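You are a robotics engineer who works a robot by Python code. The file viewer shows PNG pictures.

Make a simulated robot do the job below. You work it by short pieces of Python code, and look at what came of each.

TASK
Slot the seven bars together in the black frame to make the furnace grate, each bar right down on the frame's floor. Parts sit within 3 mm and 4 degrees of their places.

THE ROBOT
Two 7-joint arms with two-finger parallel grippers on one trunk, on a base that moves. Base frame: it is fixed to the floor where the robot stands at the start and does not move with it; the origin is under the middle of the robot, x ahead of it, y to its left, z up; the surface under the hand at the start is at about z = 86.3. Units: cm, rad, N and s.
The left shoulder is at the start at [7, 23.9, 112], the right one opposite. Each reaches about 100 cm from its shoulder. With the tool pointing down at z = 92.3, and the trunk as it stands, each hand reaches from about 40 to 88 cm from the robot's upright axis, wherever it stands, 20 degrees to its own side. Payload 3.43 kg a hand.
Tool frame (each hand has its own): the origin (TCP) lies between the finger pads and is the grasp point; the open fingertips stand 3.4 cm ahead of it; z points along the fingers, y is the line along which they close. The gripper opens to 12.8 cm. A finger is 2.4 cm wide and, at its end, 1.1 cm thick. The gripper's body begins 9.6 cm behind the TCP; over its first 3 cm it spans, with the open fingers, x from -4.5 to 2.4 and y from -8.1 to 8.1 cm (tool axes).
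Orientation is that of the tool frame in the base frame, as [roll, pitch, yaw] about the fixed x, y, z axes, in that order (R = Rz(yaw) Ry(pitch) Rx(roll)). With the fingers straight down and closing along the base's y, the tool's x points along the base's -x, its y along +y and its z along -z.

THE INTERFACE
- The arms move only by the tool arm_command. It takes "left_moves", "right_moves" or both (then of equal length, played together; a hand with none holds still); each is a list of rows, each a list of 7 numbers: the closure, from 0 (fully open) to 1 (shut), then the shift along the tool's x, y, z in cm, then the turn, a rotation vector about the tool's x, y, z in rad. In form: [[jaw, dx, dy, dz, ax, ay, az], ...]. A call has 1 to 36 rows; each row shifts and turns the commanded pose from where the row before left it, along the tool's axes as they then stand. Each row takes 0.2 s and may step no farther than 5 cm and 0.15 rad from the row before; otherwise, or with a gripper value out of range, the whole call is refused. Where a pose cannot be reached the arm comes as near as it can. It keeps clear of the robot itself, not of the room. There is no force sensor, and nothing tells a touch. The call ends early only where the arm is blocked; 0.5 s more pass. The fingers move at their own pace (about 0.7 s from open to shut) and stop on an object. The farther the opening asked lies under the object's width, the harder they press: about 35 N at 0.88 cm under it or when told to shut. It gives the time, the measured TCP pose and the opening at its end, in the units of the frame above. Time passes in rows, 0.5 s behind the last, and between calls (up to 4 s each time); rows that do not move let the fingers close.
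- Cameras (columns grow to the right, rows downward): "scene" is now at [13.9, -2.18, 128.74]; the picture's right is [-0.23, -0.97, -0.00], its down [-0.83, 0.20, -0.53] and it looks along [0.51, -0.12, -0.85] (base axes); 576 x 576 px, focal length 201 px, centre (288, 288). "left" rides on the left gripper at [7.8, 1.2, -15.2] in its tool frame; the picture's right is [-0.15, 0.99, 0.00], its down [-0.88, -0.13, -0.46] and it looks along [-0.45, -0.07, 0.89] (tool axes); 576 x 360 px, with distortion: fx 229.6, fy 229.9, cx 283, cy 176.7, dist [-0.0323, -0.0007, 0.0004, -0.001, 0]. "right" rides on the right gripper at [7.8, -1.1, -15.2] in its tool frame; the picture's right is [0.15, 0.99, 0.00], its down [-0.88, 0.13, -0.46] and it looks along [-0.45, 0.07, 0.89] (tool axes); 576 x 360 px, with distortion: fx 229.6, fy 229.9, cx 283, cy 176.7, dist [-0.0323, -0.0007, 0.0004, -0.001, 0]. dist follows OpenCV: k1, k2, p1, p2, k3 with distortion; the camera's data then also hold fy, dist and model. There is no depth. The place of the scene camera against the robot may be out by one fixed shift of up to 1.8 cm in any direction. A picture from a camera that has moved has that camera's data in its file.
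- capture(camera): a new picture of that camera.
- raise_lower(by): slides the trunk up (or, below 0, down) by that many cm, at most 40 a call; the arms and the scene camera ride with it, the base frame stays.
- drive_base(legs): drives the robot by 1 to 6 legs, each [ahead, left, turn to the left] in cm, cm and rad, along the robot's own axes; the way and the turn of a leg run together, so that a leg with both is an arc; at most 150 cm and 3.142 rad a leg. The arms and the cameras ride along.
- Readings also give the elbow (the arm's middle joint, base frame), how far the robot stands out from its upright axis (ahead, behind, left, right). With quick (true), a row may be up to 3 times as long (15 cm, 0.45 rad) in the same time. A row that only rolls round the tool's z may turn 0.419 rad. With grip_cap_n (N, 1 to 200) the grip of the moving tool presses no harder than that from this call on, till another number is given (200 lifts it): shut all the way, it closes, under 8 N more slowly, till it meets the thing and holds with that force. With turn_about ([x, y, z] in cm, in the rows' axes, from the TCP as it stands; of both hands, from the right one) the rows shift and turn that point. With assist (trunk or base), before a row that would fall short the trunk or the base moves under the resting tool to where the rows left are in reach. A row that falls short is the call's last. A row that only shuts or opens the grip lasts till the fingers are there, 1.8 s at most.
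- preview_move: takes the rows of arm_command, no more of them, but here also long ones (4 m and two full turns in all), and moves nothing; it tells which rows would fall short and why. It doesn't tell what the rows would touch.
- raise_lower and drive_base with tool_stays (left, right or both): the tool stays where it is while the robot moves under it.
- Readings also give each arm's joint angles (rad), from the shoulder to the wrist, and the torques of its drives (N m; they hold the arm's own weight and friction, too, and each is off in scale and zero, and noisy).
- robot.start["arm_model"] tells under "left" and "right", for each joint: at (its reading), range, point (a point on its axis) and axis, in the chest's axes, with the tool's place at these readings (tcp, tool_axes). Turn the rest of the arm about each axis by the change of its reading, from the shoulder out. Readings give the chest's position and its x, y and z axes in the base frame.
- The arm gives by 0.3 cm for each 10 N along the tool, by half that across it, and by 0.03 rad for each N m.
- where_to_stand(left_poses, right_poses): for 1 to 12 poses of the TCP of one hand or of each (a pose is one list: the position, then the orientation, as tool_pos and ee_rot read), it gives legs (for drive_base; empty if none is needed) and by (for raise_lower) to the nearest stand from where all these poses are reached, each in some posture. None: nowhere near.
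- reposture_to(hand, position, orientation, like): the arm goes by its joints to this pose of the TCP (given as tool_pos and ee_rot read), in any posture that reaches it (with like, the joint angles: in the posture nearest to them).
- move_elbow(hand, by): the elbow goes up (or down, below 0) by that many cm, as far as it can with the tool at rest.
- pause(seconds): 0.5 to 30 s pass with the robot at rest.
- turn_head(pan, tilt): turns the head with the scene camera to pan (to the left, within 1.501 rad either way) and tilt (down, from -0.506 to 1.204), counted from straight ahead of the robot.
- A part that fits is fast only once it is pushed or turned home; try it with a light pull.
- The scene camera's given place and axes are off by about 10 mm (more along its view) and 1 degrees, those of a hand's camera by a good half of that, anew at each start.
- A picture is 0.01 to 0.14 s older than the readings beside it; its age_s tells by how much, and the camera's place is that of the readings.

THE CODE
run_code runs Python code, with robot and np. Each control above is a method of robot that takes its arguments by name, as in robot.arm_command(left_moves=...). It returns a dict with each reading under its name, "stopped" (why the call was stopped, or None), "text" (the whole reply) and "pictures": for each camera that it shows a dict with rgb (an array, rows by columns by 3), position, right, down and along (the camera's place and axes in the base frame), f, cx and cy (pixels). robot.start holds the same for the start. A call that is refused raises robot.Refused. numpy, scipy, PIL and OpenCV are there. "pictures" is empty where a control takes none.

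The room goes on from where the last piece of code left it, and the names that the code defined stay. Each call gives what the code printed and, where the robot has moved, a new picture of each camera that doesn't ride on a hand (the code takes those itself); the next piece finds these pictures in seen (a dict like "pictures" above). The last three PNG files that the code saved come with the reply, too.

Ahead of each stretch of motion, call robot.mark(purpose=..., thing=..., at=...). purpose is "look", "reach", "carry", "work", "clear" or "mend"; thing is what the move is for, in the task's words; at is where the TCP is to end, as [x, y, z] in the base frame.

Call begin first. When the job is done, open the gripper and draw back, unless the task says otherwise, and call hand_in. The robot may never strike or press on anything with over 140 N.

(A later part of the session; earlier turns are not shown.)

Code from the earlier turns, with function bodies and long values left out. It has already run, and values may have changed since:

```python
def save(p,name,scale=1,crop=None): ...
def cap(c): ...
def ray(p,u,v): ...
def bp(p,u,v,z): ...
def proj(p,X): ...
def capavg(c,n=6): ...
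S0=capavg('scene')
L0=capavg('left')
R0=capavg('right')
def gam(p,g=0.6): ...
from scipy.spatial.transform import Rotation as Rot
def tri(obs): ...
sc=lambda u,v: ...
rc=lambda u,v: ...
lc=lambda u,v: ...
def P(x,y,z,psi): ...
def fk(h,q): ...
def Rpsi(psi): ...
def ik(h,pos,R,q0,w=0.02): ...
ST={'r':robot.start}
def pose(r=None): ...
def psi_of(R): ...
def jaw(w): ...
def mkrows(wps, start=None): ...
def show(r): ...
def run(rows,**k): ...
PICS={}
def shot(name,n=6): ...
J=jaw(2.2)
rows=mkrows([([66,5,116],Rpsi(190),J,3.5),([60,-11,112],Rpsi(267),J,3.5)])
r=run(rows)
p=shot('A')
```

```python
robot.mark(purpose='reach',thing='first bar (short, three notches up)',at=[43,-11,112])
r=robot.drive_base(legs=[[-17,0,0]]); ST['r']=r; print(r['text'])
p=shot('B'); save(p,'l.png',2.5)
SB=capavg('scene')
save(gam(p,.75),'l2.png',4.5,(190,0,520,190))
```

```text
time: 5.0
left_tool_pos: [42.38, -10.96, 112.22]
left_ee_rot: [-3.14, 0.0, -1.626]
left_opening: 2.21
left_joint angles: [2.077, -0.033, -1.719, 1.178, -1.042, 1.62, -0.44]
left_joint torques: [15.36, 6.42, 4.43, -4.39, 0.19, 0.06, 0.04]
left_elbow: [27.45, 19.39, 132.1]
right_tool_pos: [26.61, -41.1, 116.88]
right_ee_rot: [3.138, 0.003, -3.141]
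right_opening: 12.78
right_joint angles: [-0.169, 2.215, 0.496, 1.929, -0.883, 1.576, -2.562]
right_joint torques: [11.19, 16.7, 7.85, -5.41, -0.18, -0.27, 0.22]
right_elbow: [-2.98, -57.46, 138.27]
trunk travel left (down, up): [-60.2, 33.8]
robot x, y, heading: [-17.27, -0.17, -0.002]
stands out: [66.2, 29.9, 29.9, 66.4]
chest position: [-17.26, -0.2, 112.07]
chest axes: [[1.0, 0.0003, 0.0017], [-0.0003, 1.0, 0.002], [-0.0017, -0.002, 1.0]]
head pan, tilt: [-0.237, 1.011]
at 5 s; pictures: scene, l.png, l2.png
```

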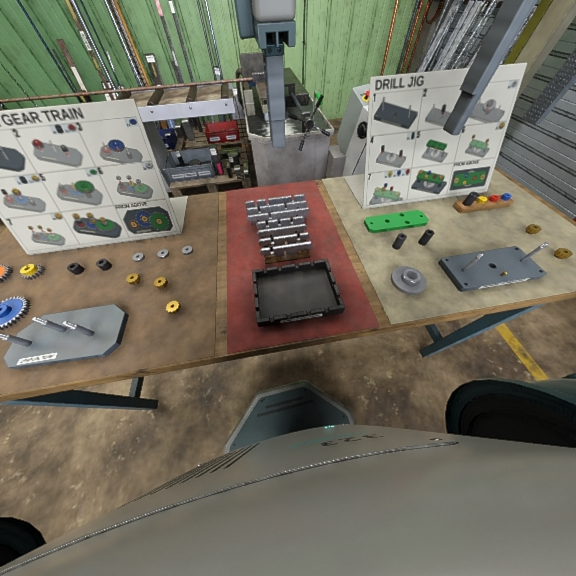

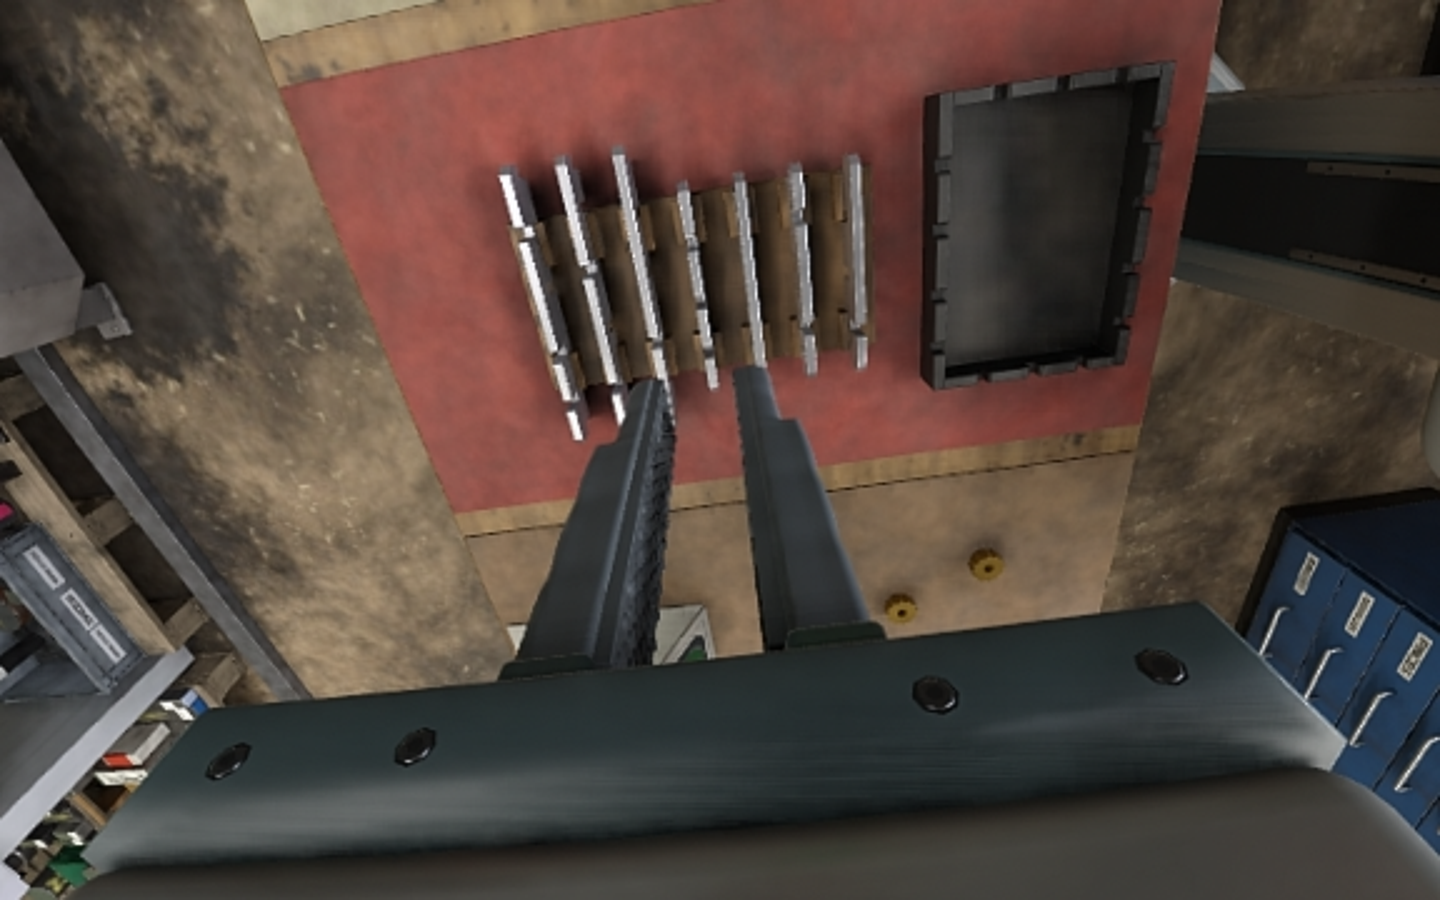

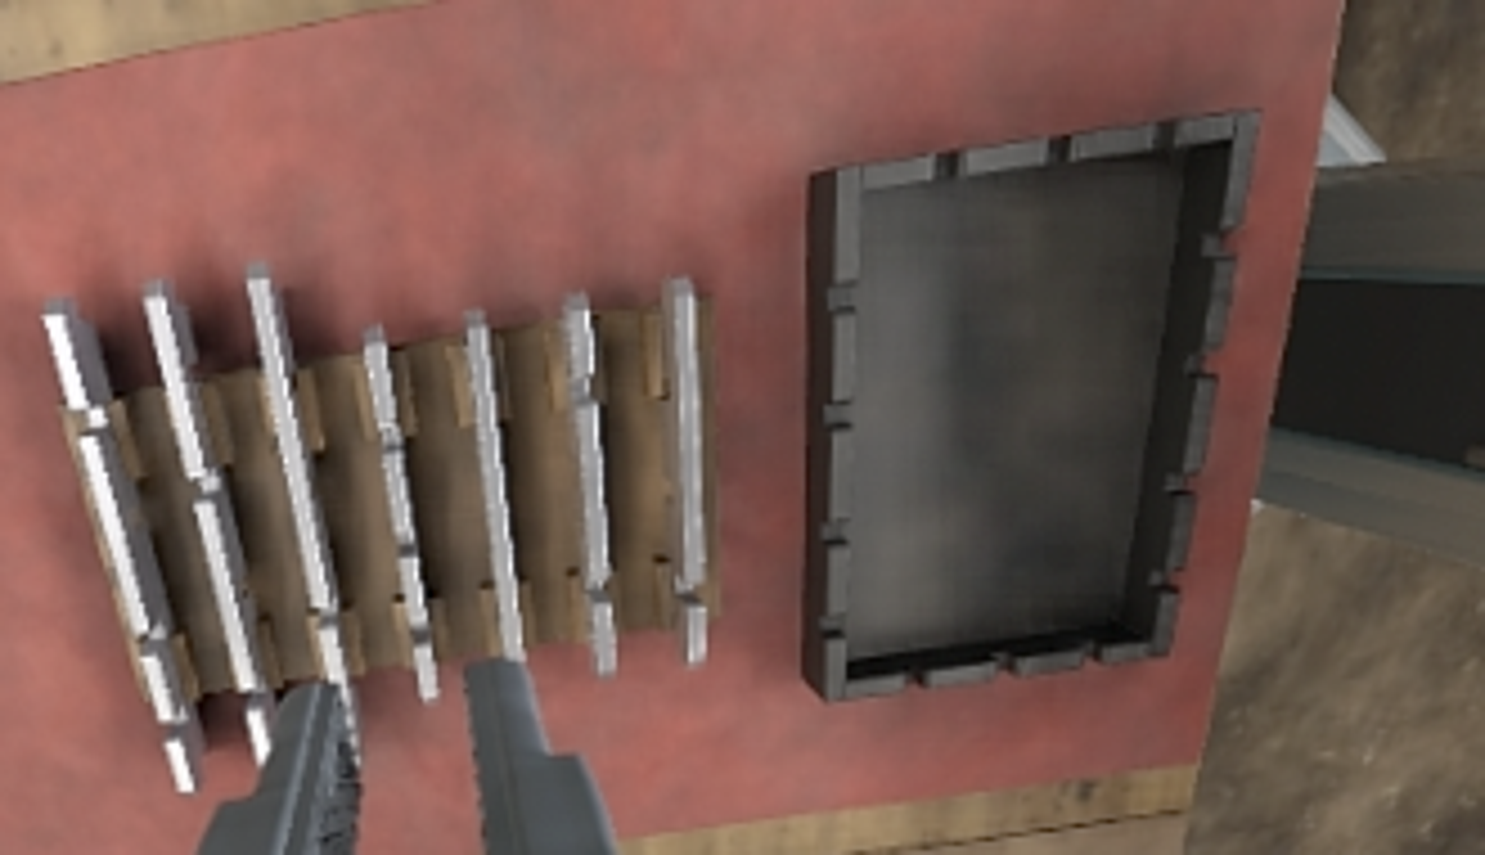

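```python
c=robot.capture(camera='left'); print(c.keys()); print(c['text'][:400])
print(PICS['B']['position'],PICS['B']['tp'],PICS['B']['tR'].T@(PICS['B']['position']-PICS['B']['tp']))
print(PICS['A']['tR'].T@(PICS['A']['position']-PICS['A']['tp']),L0['tR'].T@(L0['position']-L0['tp']))
robot.mark(purpose='reach',thing='first bar (short, three notches up)',at=[42.6,-9.4,97])
r=run(mkrows([([42.6,-9.4,99],Rpsi(267),J,3.5),([42.6,-9.4,97],Rpsi(267),J,2)]))
p=shot('C'); save(p,'l.png',2.5)
save(gam(p,.75),'l2.png',5,(130,0,400,220)); save(gam(p,.6),'l3.png',5,(360,0,576,220))
```

```text
dict_keys(['stopped', 'text', 'taken', 'pictures'])
taken
[ 40.71 -18.82 127.48] [ 42.38 -10.96 112.22] [  7.9401699    1.20947006 -15.26194562]
[  7.82937114   1.18875742 -15.36812621] [  7.7082383    1.15201956 -15.32706473]
t 6.5 pos [42.97 -9.41 96.66] psi -93.11 toolz [-6.e-04  0.e+00 -1.e+00] open 2.21 q [ 1.91  0.03 -1.84  1.41 -1.19  1.38 -0.33] stopped None
at 7 s; pictures: scene, l.png, l2.png, l3.png
```

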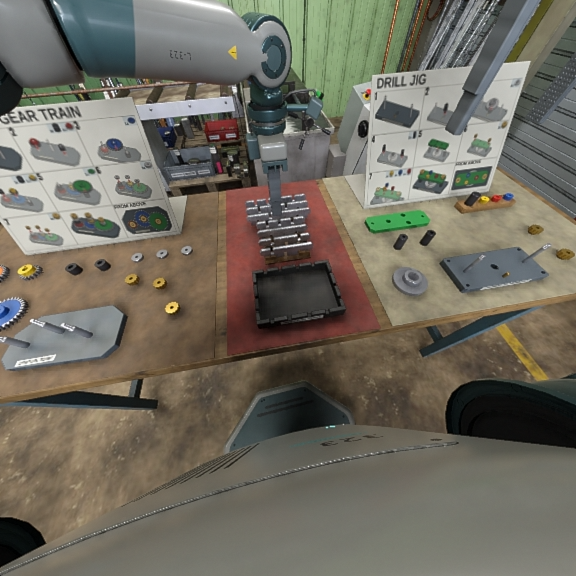

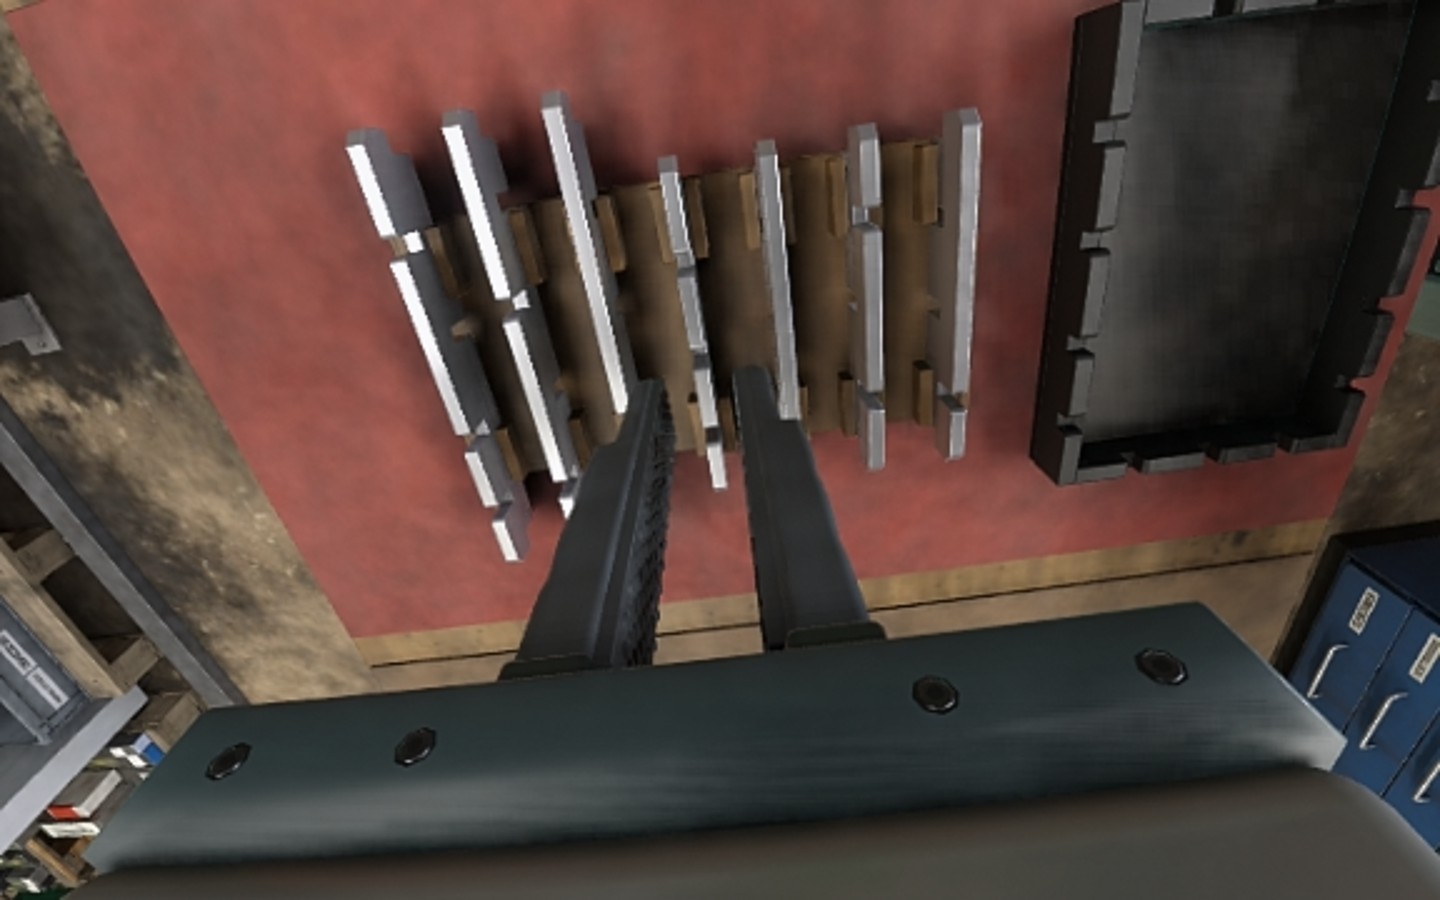

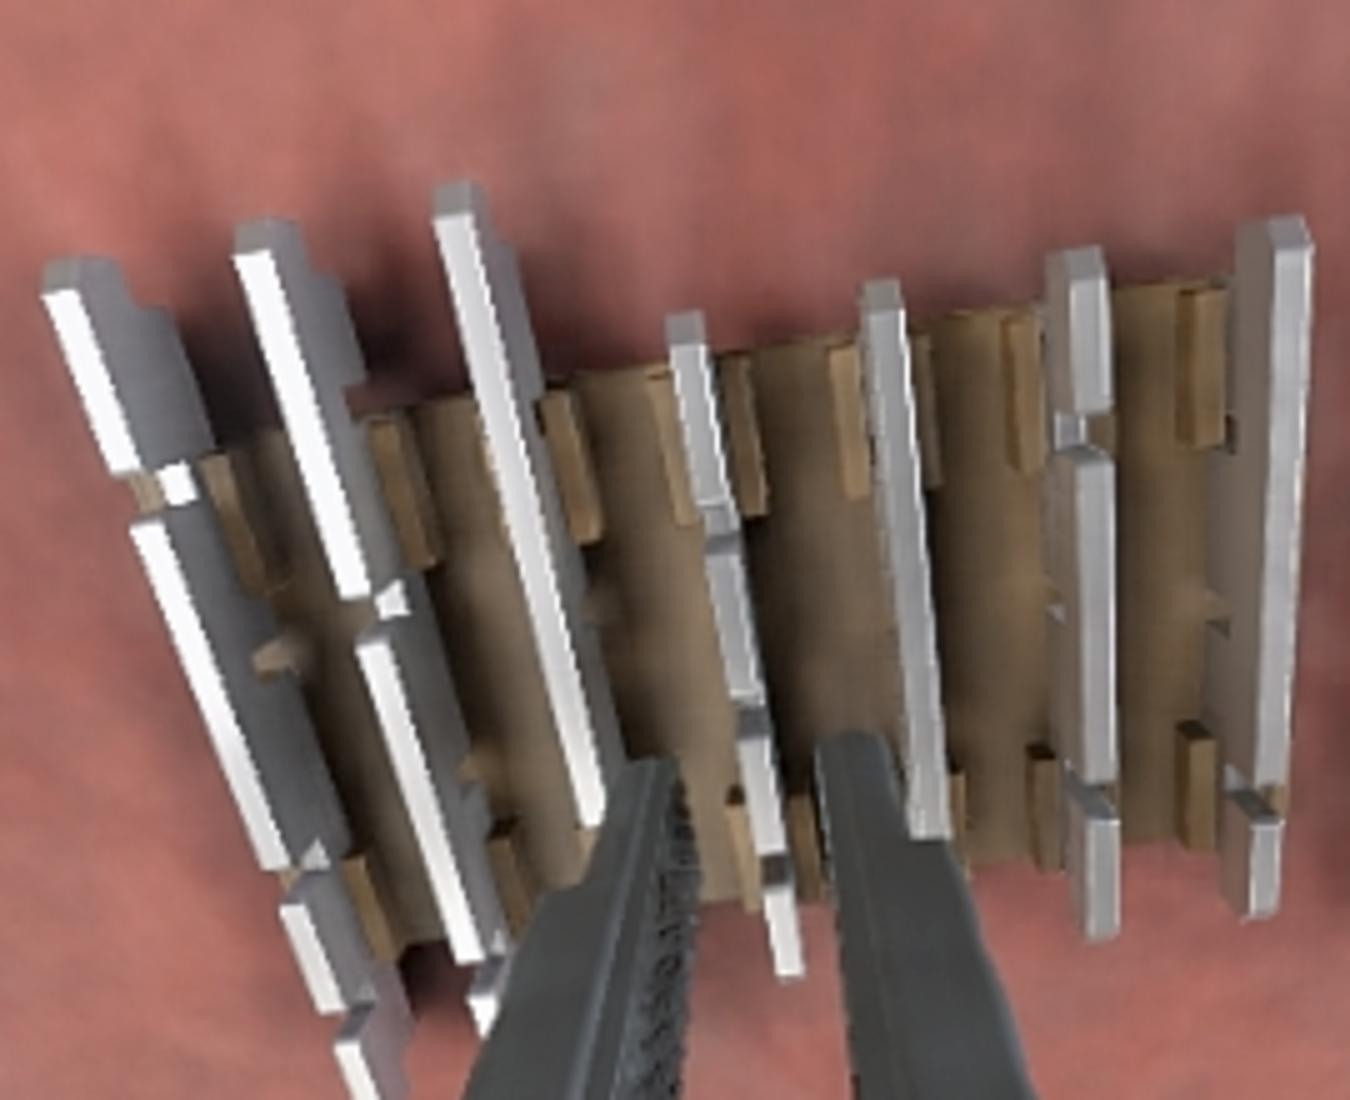

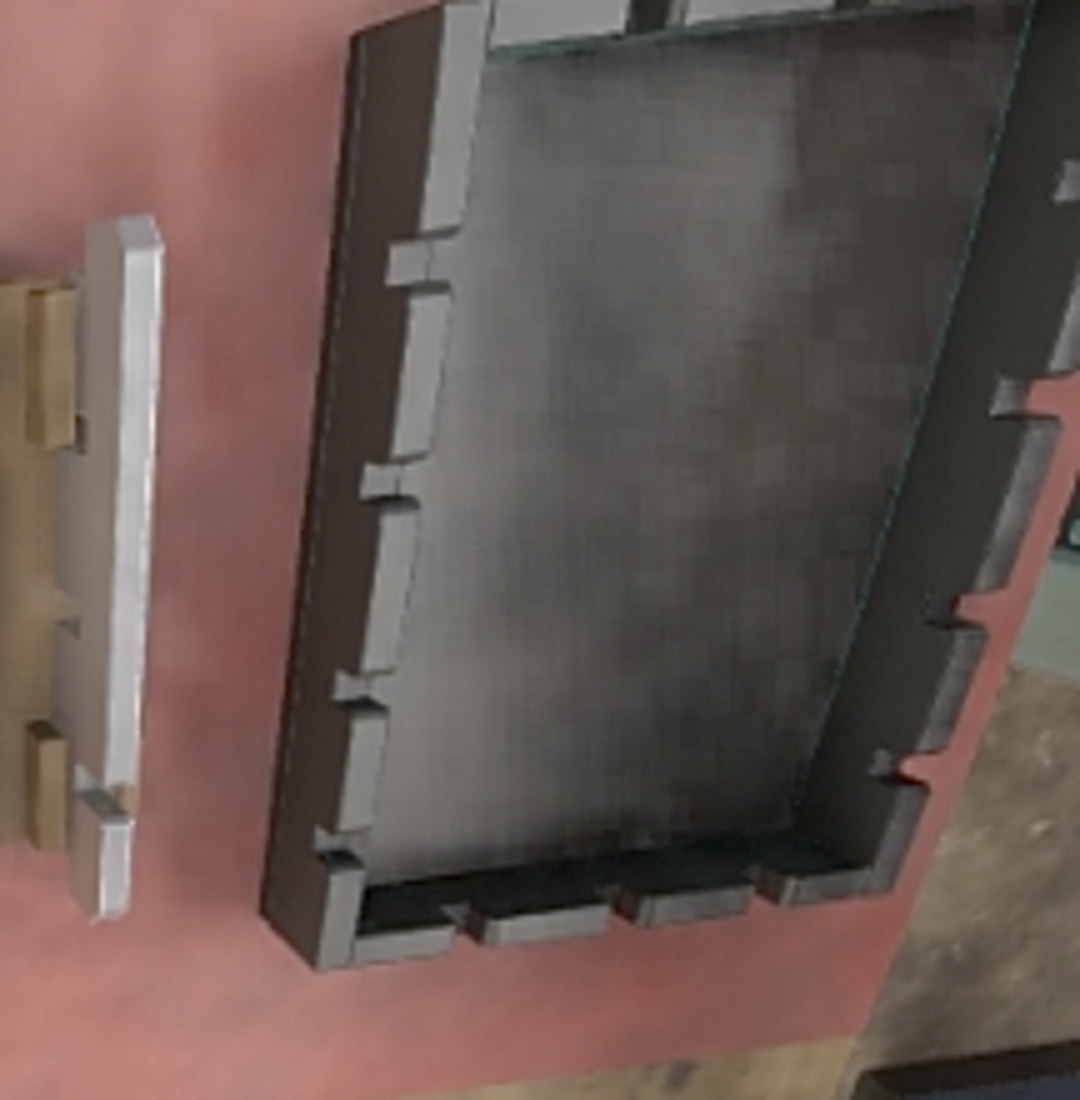

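```python
import time
def camR(p): return np.c_[p['right'],p['down'],p['along']]
for k,p in PICS.items():
    Rc=p['tR'].T@camR(p); print(k,(p['tR'].T@(p['position']-p['tp'])).round(3),Rot.from_matrix(Rc).as_euler('xyz').round(4))
A,B,C=PICS['A'],PICS['B'],PICS['C']
a=lambda u,v:(A,u/2.5-.5,v/2.5-.5); b=lambda u,v:(B,190+u/4.5-.5,v/4.5-.5)
c2=lambda u,v:(C,130+u/5-.5,v/5-.5); c3=lambda u,v:(C,360+u/5-.5,v/5-.5)
print('far-left top',tri([a(1182,345),b(828,701),c3(316,970)]))
print('far-left bot',tri([a(1157,328),b(802,672),c3(260,912)]))
print('far-right top',tri([a(1242,35),b(838,168),c3(446,2)]))
print('far-right bot',tri([a(1208,40),b(810,175),c3(352,36)]))
print('near-left top',tri([a(1371,318),b(1168,656),c3(893,892)]))
print('B1 ends',tri([a(1155,98),b(683,290),c2(1293,247)]),tri([a(1122,320),b(696,662),c2(1262,916)]))
print('B7 ends',tri([a(797,102),b(57,315),c2(60,292)]),tri([a(819,396),b(184,791),(C,514/2.5-.5,560/2.5-.5)]))
print('B4 ends',tri([a(979,125),b(376,343),c2(688,344)]),tri([a(970,341),b(428,699),c2(790,976)]))
save(gam(A,.7),'l.png',5,(290,0,576,180))
save(gam(SB,.7),'s.png',9,(235,185,355,335))
```

```text
L0 [  7.708   1.152 -15.327] [-4.7260e-01 -1.2000e-03  1.7182e+00]
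A [  7.829   1.189 -15.368] [-4.7310e-01  1.0000e-04  1.7148e+00]
B [  7.94    1.209 -15.262] [-4.7370e-01 -2.0000e-04  1.7189e+00]
C [  7.747   1.211 -15.299] [-0.4729  0.0024  1.7184]
far-left top (array([28.15506129, -0.63384179, 89.5956955 ]), [array([0.4, 0.1]), array([-0.6,  0.7]), array([ 0.5, -1.3])])
far-left bot (array([28.52412966, -1.22996016, 87.5714141 ]), [array([0.8, 0.7]), array([-0.7,  0.5]), array([ 0. , -1.8])])
far-right top (array([ 26.83692795, -19.07896171,  88.95865456]), [array([0.2, 0.1]), array([0.3, 0.7]), array([-0.8, -1.4])])
far-right bot (array([ 26.87106648, -19.09554958,  86.32738817]), [array([-0.2,  0.7]), array([0.3, 0.5]), array([-0.2, -2. ])])
near-left top (array([15.10903778, -0.2039124 , 90.01993651]), [array([-0. ,  0.5]), array([-0.5,  0.2]), array([ 1., -1.])])
B1 ends (array([ 32.38549699, -16.49054619,  89.98591434]), [array([0. , 1.4]), array([0.3, 0.7]), array([-0.7, -3.7])]) (array([33.32141919, -3.71938392, 90.63084316]), [array([0.6, 0.1]), array([-0.2,  0.7]), array([-0.4, -1.3])])
B7 ends (array([ 52.89592851, -20.00685583,  90.27029917]), [array([0.3, 1.7]), array([-0.8,  0.5]), array([ 0.1, -3.5])]) (array([53.80159509, -2.26466432, 90.46400907]), [array([ 0.2, -0.1]), array([0.6, 0.8]), array([-1.2, -1. ])])
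B4 ends (array([ 42.70273792, -16.94635769,  90.15765325]), [array([-0.1,  1.2]), array([-0.2,  0.6]), array([-0., -3.])]) (array([43.46555574, -4.29547827, 90.69008966]), [array([ 0.3, -0.1]), array([0.1, 0.7]), array([-0.6, -1. ])])
at 7 s; pictures: l.png, s.png
```

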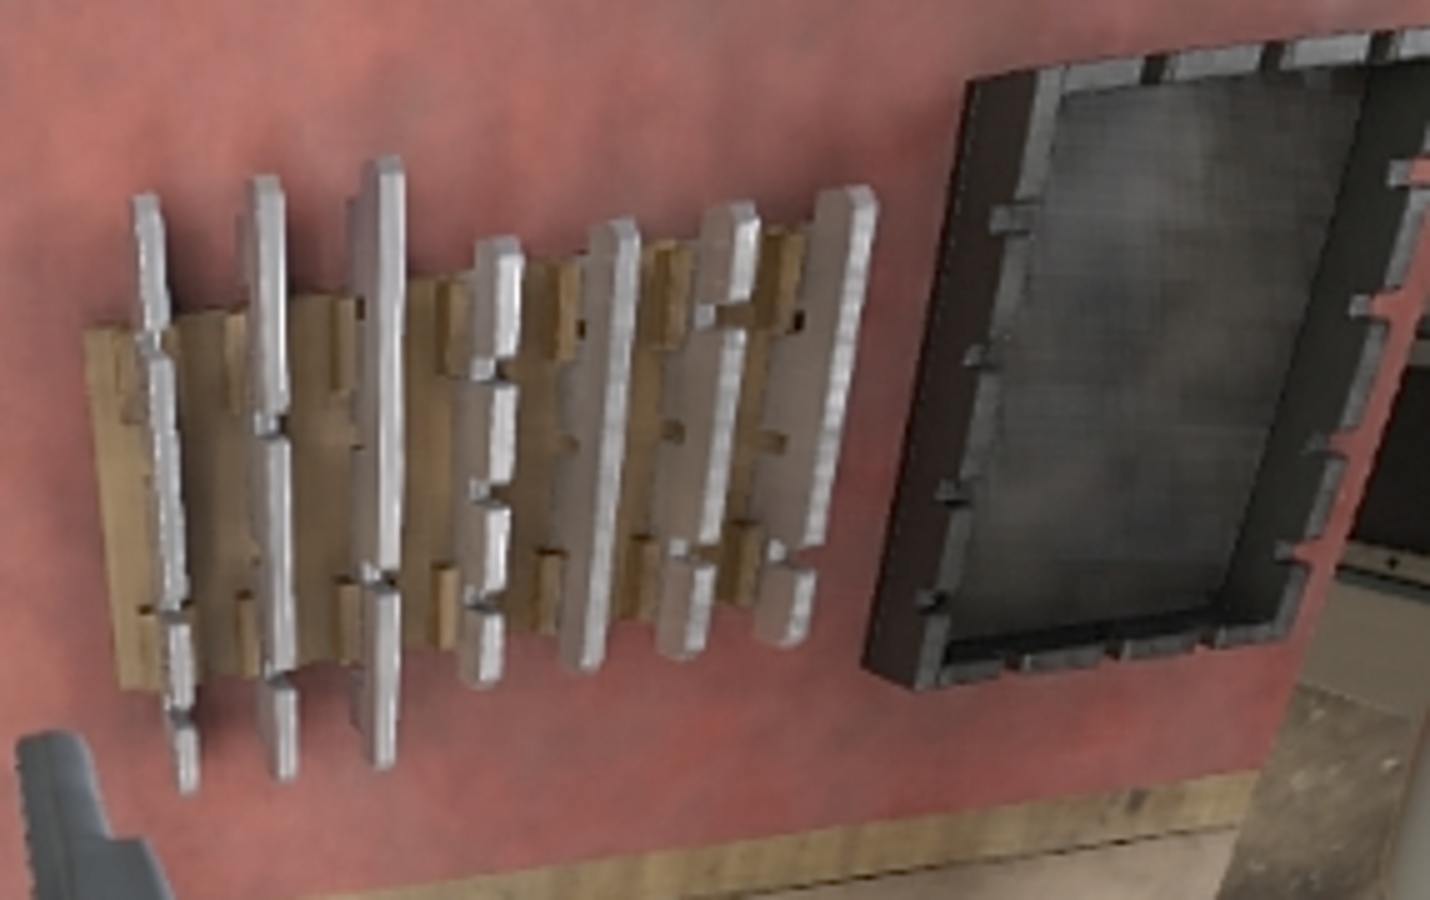

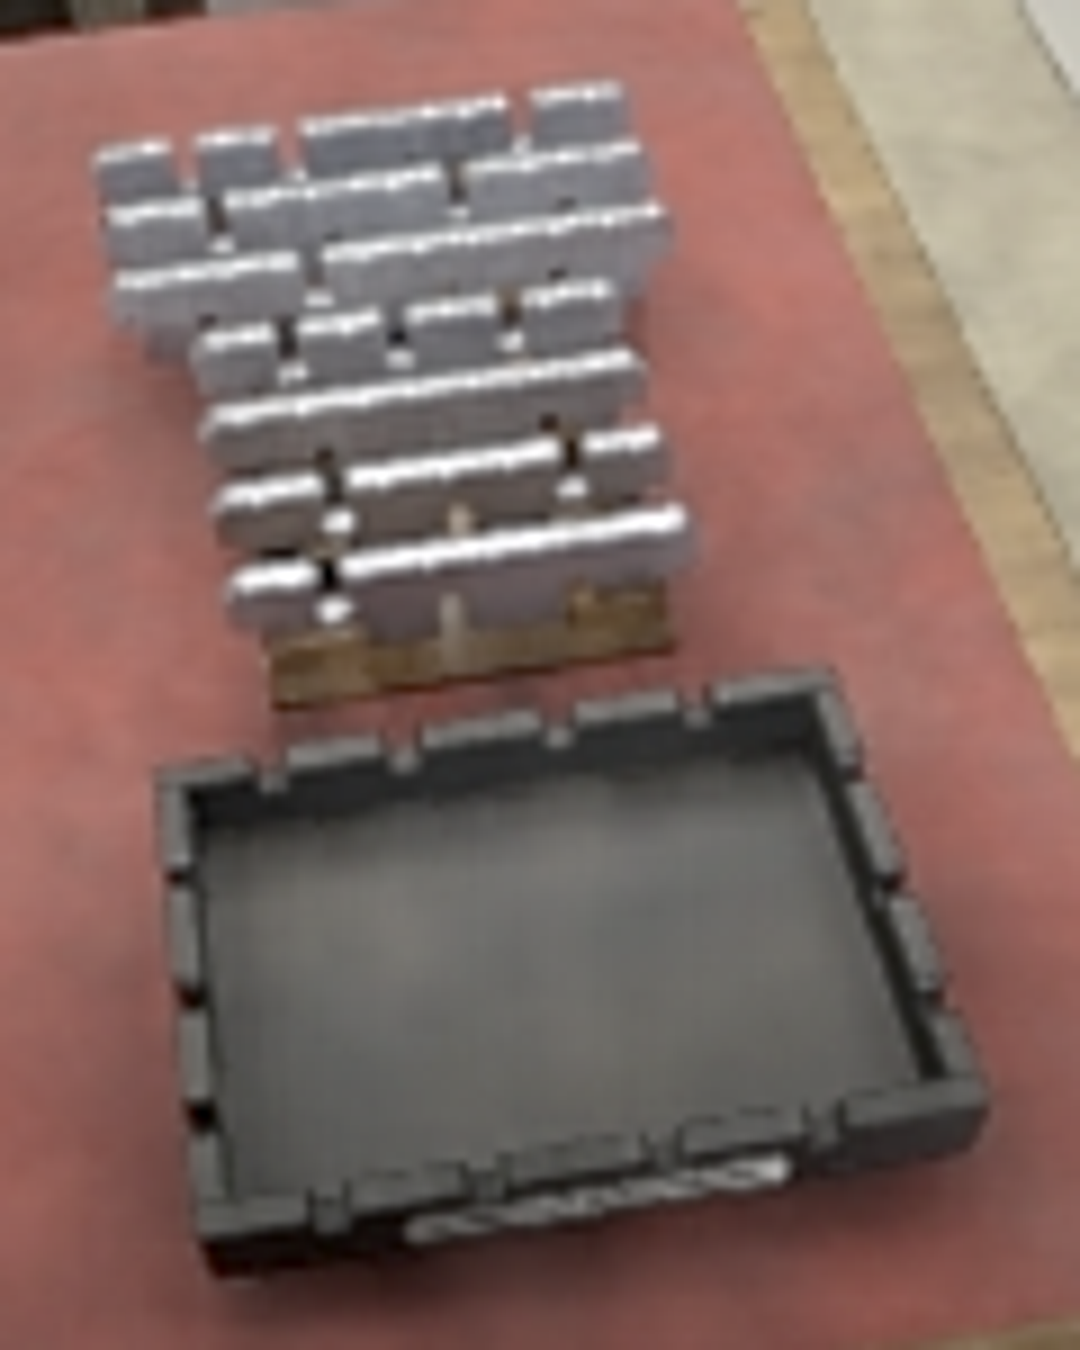

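```python
lib=r'''
import numpy as np, cv2
from scipy.spatial.transform import Rotation as Rot
from scipy.optimize import least_squares
from scipy.ndimage import map_coordinates, gaussian_filter
from PIL import Image, ImageDraw
PAT={1:'UDD',2:'UDU',3:'DDD',4:'UUU',5:'DUDD',6:'UDUD',7:'UUDU'}   # from +y (left) to -y in the rack
def Rz(a): c,s=np.cos(a),np.sin(a); return np.array([[c,-s,0],[s,c,0],[0,0,1.]])
def rv(v): return Rot.from_rotvec(v).as_matrix()
def bar_prof(G,k):
    # s along the bar (+s = left end in the rack), h = 0 at the top, negative down
    pat=PAT[k]; n=len(pat); L=(G['Ls'] if n==3 else G['Ll'])/2; Lb=(G['Bs'] if n==3 else G['Bl'])/2
    pit=G['px'] if n==3 else G['py']; cs=[((n-1)/2-i)*pit for i in range(n)]
    H,e,w,c,d,ce=G['H'],G['ear'],G['nw']/2,G['nc'],G['nd'],G['ce']; cv=G['ncv']
    P=[(L,-e),(L,-ce),(L-ce,0)]
    for s,t in zip(cs,pat):
        if t=='U': P+=[(s+w+c,0),(s+w,-cv),(s+w,-d),(s-w,-d),(s-w,-cv),(s-w-c,0)]
    P+=[(-L+ce,0),(-L,-ce),(-L,-e),(-Lb,-e),(-Lb,-H)]
    for s,t in list(zip(cs,pat))[::-1]:
        if t=='D': P+=[(s-w-c,-H),(s-w,-H+cv),(s-w,-H+d),(s+w,-H+d),(s+w,-H+cv),(s+w+c,-H)]
    P+=[(Lb,-H),(Lb,-e)]
    return np.array(P)
def wall_prof(G,long):
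    n=4 if long else 3; pit=G['py'] if long else G['px']; L=G['hy'] if long else G['hx']-G['wt']
    w,c,d,H=G['sw']/2,G['sc'],G['sd'],G['FH']; cv=G['scv']
    P=[(L,-H),(L,0)]
    for i in range(n):
        s=((n-1)/2-i)*pit; P+=[(s+w+c,0),(s+w,-cv),(s+w,-d),(s-w,-d),(s-w,-cv),(s-w-c,0)]
    P+=[(-L,0),(-L,-H)]
    return np.array(P)
# a prism: (name, profile, thickness, R (columns: s, across, up), origin)
def frame_prisms(G):
    R=Rz(G['fa']); o=np.array([G['fx'],G['fy'],G['fz']]); out=[]
    for sg,nm in ((1,'far'),(-1,'near')): out.append((nm,wall_prof(G,1),G['wt'],R@Rz(np.pi/2),o+R@[sg*(G['hx']-G['wt']/2),0,0]))
    for sg,nm in ((1,'left'),(-1,'right')): out.append((nm,wall_prof(G,0),G['wt'],R,o+R@[0,sg*(G['hy']-G['wt']/2),0]))
    return out
def rack_bar(G,k):
    R=Rz(G['a%d'%k]+np.pi/2)@rv([G['l%d'%k],0,0])
    return ('b%d'%k,bar_prof(G,k),G['t'],R,np.array([G['x%d'%k],G['y%d'%k],G['bz']]))
def edges(pr):
    nm,P,t,R,o=pr; n=len(P)
    V0=np.c_[P[:,0],np.full(n,-t/2),P[:,1]]@R.T+o; V1=np.c_[P[:,0],np.full(n,t/2),P[:,1]]@R.T+o
    return np.concatenate([np.stack([V0,np.roll(V0,-1,0)],1),np.stack([V1,np.roll(V1,-1,0)],1),np.stack([V0,V1],1)])
def inpoly(P,x,y):
    ins=np.zeros(x.shape,bool); Q=np.roll(P,-1,0)
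    for (x0,y0),(x1,y1) in zip(P,Q):
        if y0==y1: continue
        ins^=((y0>y)!=(y1>y))&(x<(x1-x0)*(y-y0)/(y1-y0)+x0)
    return ins
def raycast(prs,o,D):
    best=np.full(len(D),np.inf); fid=np.full(len(D),-1)
    for ip,(nm,P,t,R,c) in enumerate(prs):
        ol=R.T@(o-c); Dl=D@R
        lo=np.array([P[:,0].min(),-t/2,P[:,1].min()]); hi=np.array([P[:,0].max(),t/2,P[:,1].max()])
        with np.errstate(all='ignore'):
            t0=(lo-ol)/Dl; t1=(hi-ol)/Dl
            m=np.where(np.minimum(t0,t1).max(1)<=np.maximum(t0,t1).min(1)+1e-9)[0]
            if not len(m): continue
            d=Dl[m]; b=best[m]; f=fid[m]
            for j,sg in enumerate((-1,1)):
                tt=(sg*t/2-ol[1])/d[:,1]; ok=(tt>0)&(tt<b)&inpoly(P,ol[0]+tt*d[:,0],ol[2]+tt*d[:,2]); b=np.where(ok,tt,b); f=np.where(ok,ip*100+j,f)
            for j,(p0,p1) in enumerate(zip(P,np.roll(P,-1,0))):
                e=p1-p0; nn=np.array([e[1],-e[0]])
                tt=((p0-ol[[0,2]])@nn)/(d[:,[0,2]]@nn)
                u=((ol[[0,2]]+tt[:,None]*d[:,[0,2]]-p0)@e)/(e@e)
                ok=(tt>0)&(tt<b)&(u>=0)&(u<=1)&(np.abs(ol[1]+tt*d[:,1])<=t/2); b=np.where(ok,tt,b); f=np.where(ok,ip*100+2+j,f)
        best[m]=b; fid[m]=f
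    return best,fid
def projc(cam,X):
    o,R,p,fs=cam; X=(np.atleast_2d(X)-o)@R; x=X[:,0]/X[:,2]; y=X[:,1]/X[:,2]
    if 'dist' in p:
        k1,k2,p1,p2,k3=p['dist']; r2=x*x+y*y; s=1+k1*r2+k2*r2*r2
        x,y=x*s+2*p1*x*y+p2*(r2+2*x*x), y*s+p1*(r2+2*y*y)+2*p2*x*y
    return np.c_[p['cx']-.5+fs*p['f']*x,p['cy']-.5+fs*p.get('fy',p['f'])*y]
def overlay(cam,prs,name,crop,scale,g=0.7,occ=[],pts=None,col=(0,255,0)):
    p=cam[2]; im=Image.fromarray((255*(p['rgb']/255.)**g).astype(np.uint8)).crop(crop); im=im.resize((int(im.width*scale),int(im.height*scale)),Image.BICUBIC)
    d=ImageDraw.Draw(im)
    if prs:
        E=np.concatenate([edges(q) for q in prs]); X=[]
        for a,b in E:
            n=int(np.linalg.norm(b-a)/0.05)+2; X.append(a+np.linspace(0,1,n)[:,None]*(b-a))
        X=np.concatenate(X); D=X-cam[0]; tt,_=raycast(list(prs)+list(occ),cam[0],D); X=X[tt>1-0.001]
        for u,v in (projc(cam,X)+.5-crop[:2])*scale: d.point((u,v),fill=col)
    if pts is not None:
        for u,v in (np.array(pts)+.5-crop[:2])*scale: d.ellipse((u-1,v-1,u+1,v+1),fill=(255,0,255))
    im.save(name)
'''
open('lib.py','w').write(lib); exec(lib)
G=dict(Ls=13.4,Ll=18.6,Bs=11.0,Bl=16.2,px=3.4,py=3.75,H=3.0,ear=1.5,nw=0.8,nc=0.15,ncv=0.2,nd=1.5,ce=0.3,t=0.65,hx=6.8,hy=9.5,wt=1.0,sw=0.8,sc=0.15,scv=0.2,sd=0.8,FH=2.7,fa=-0.06,fx=20.5,fy=-9.6,fz=89.0,bz=90.0)
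for k in range(1,8): G['x%d'%k]=32.6+3.42*(k-1); G['y%d'%k]=-10.1-0.17*(k-1); G['a%d'%k]=-0.05; G['l%d'%k]=0
# manual points, bundle adjustment with free cameras
def FP(G,sx,sy,top): return np.array([G['fx'],G['fy'],G['fz']-(0 if top else G['FH'])])+Rz(G['fa'])@[sx*G['hx'],sy*G['hy'],0]
def BP(G,k,sg): L=(G['Ls'] if k<5 else G['Ll'])/2-G['ce']; return np.array([G['x%d'%k],G['y%d'%k],G['bz']])+Rz(G['a1'])@[0,sg*L,0]
a5=lambda u,v:('A',290+u/5-.5,v/5-.5); b=lambda u,v:('B',190+u/4.5-.5,v/4.5-.5); c2=lambda u,v:('C',130+u/5-.5,v/5-.5); c3=lambda u,v:('C',360+u/5-.5,v/5-.5)
obs=[(('F',1,1,1),[a5(915,691),b(828,701),c3(316,970)]),(('F',1,1,0),[a5(863,661),b(802,672),c3(260,912)]),(('F',1,-1,1),[a5(1036,69),b(838,168),c3(446,2)]),(('F',1,-1,0),[a5(968,80),b(810,175),c3(352,36)]),(('F',-1,1,1),[a5(1292,636),b(1168,656),c3(893,892)]),(('F',-1,-1,1),[b(1262,110)]),
(('B',1,-1),[a5(866,203),b(683,292),c2(1293,247)]),(('B',1,1),[a5(797,640),b(696,662),c2(1262,916)]),(('B',7,-1),[a5(145,208),b(57,315),c2(60,292)]),(('B',7,1),[a5(188,792),b(184,791),('C',514/2.5-.5,560/2.5-.5)]),(('B',4,-1),[a5(509,255),b(376,343),c2(688,344)]),(('B',4,1),[a5(490,681),b(428,699),c2(790,976)]),(('B',5,-1),[a5(391,172),b(259,280),c2(453,215)])]
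keys=['Ls','Ll','hx','hy','FH','fa','fx','fy','fz','bz','x1','y1','x4','y4','x7','y7','x5','y5','a1']
def camx(p,he,d=np.zeros(6),fs=1):
    R0=camR(p); return (p['position']+R0@(he[:3]+d[:3]),R0@rv(he[3:]+d[3:]),p,fs)
def res(x,fsw):
    g=dict(G); g.update(zip(keys,x)); he=x[len(keys):len(keys)+6]; ds=x[len(keys)+6:-1].reshape(3,6)
    cams={n:camx(PICS[n],he,ds[i],1+x[-1]) for i,n in enumerate('ABC')}; r=[]
    for key,os_ in obs:
        X=FP(g,*key[1:]) if key[0]=='F' else BP(g,*key[1:])
        for n,u,v in os_: r+=list((projc(cams[n],X)[0]-[u,v])/0.4)
    return np.r_[r,he[:3]/0.4,he[3:]/0.01,(ds/[.1,.1,.1,.003,.003,.003]).ravel(),x[-1]/fsw]
for fsw in (1e-4,0.03):
    s=least_squares(res,np.r_[[G[k] for k in keys],np.zeros(25)],args=(fsw,))
    print(s.cost,dict(zip(keys,s.x.round(3)))); print(s.x[len(keys):-1].reshape(-1,6).round(4),s.x[-1]); print((s.fun[:-25]*.4).round(1))
```

```text
25.16072145221169 {'Ls': np.float64(13.375), 'Ll': np.float64(18.389), 'hx': np.float64(6.741), 'hy': np.float64(9.245), 'FH': np.float64(2.74), 'fa': np.float64(-0.058), 'fx': np.float64(21.109), 'fy': np.float64(-9.097), 'fz': np.float64(89.466), 'bz': np.float64(90.515), 'x1': np.float64(33.113), 'y1': np.float64(-9.732), 'x4': np.float64(43.286), 'y4': np.float64(-10.311), 'x7': np.float64(53.539), 'y7': np.float64(-10.911), 'x5': np.float64(46.694), 'y5': np.float64(-10.495), 'a1': np.float64(-0.06)}
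[[-0.0013  0.0006  0.0007 -0.0052 -0.0077  0.0037]
 [ 0.0393  0.0412 -0.0011  0.0025  0.      0.0017]
 [-0.0027  0.0592  0.0029 -0.002   0.0005 -0.0018]
 [-0.0367 -0.1003 -0.0018 -0.0009 -0.0012  0.0004]] 7.128753246719038e-07
[-0.  -0.7 -0.6 -0.1  0.2 -0.3 -0.3  0.7  0.3  0.8 -0.1 -0.1  0.8 -0.6
 -0.   0.3 -0.   0.4 -0.2  0.  -0.1  0.1 -0.1 -0.1 -0.4  0.3  0.2 -0.2
  0.2 -0.1 -0.1 -0.2  0.1 -0.1  0.3  0.4 -0.  -0.1 -0.1 -0.3  0.  -0.
 -0.2 -0.   0.1  0.7 -0.6 -0.2  0.3 -0.3 -0.2 -0.1  0.8 -0.1 -0.5  0.2
  0.2 -0.2 -0.2  0.1 -0.3  0.  -0.2 -0.   0.5 -0.1  0.2  0.3  0.   0.2
 -0.2 -0.3  0.1  0. ]
24.980432282990506 {'Ls': np.float64(13.359), 'Ll': np.float64(18.358), 'hx': np.float64(6.726), 'hy': np.float64(9.229), 'FH': np.float64(2.743), 'fa': np.float64(-0.058), 'fx': np.float64(21.161), 'fy': np.float64(-9.025), 'fz': np.float64(89.42), 'bz': np.float64(90.456), 'x1': np.float64(33.133), 'y1': np.float64(-9.657), 'x4': np.float64(43.286), 'y4': np.float64(-10.229), 'x7': np.float64(53.515), 'y7': np.float64(-10.823), 'x5': np.float64(46.687), 'y5': np.float64(-10.414), 'a1': np.float64(-0.06)}
[[-0.0024  0.001   0.0011 -0.0061 -0.0067  0.0035]
 [ 0.0502  0.0357 -0.0028  0.0026  0.0004  0.0017]
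 [-0.0104  0.0542 -0.0135 -0.0019  0.0003 -0.0018]
 [-0.04   -0.0899  0.0164 -0.0013 -0.0013  0.0004]] 0.00506700017613116
[-0.  -0.7 -0.6 -0.1  0.2 -0.3 -0.2  0.7  0.3  0.8 -0.1 -0.2  0.8 -0.5
 -0.   0.3 -0.   0.5 -0.2  0.  -0.1  0.  -0.1 -0.2 -0.4  0.3  0.2 -0.2
  0.2 -0.  -0.1 -0.2  0.  -0.1  0.3  0.4 -0.  -0.  -0.1 -0.3  0.1 -0.
 -0.2 -0.   0.2  0.7 -0.6 -0.2  0.3 -0.3 -0.2 -0.1  0.7 -0.1 -0.5  0.2
  0.2 -0.2 -0.2  0.1 -0.3  0.  -0.2 -0.   0.5 -0.1  0.2  0.3  0.   0.2
 -0.2 -0.3  0.1  0. ]
at 7 s; pictures: none, as the robot has not moved
```

```python
s=least_squares(res,np.r_[[G[k] for k in keys],np.zeros(25)],args=(1e-4,))
G.update(zip(keys,map(float,s.x))); HE=s.x[len(keys):len(keys)+6].copy(); DS={n:s.x[len(keys)+6+6*i:len(keys)+12+6*i].copy() for i,n in enumerate('ABC')}
for k in range(1,8):
    G['x%d'%k]=33.11+(53.54-33.11)*(k-1)/6; G['y%d'%k]=-9.73-1.18*(k-1)/6; G['a%d'%k]=-0.06
G.update(px=3.3,py=3.6,Bs=11.0,Bl=16.0,t=0.6)
def scene(G): return frame_prisms(G)+[rack_bar(G,k) for k in range(1,8)]
def cam(n): return camx(PICS[n],HE,DS.get(n,np.zeros(6)))
overlay(cam('C'),scene(G),'l2.png',(130,20,400,230),6); overlay(cam('C'),scene(G),'l3.png',(400,0,576,200),7,g=.55)
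overlay(cam('A'),scene(G),'l.png',(300,0,576,170),6)
```

```text
at 7 s; pictures: l2.png, l3.png, l.png
```

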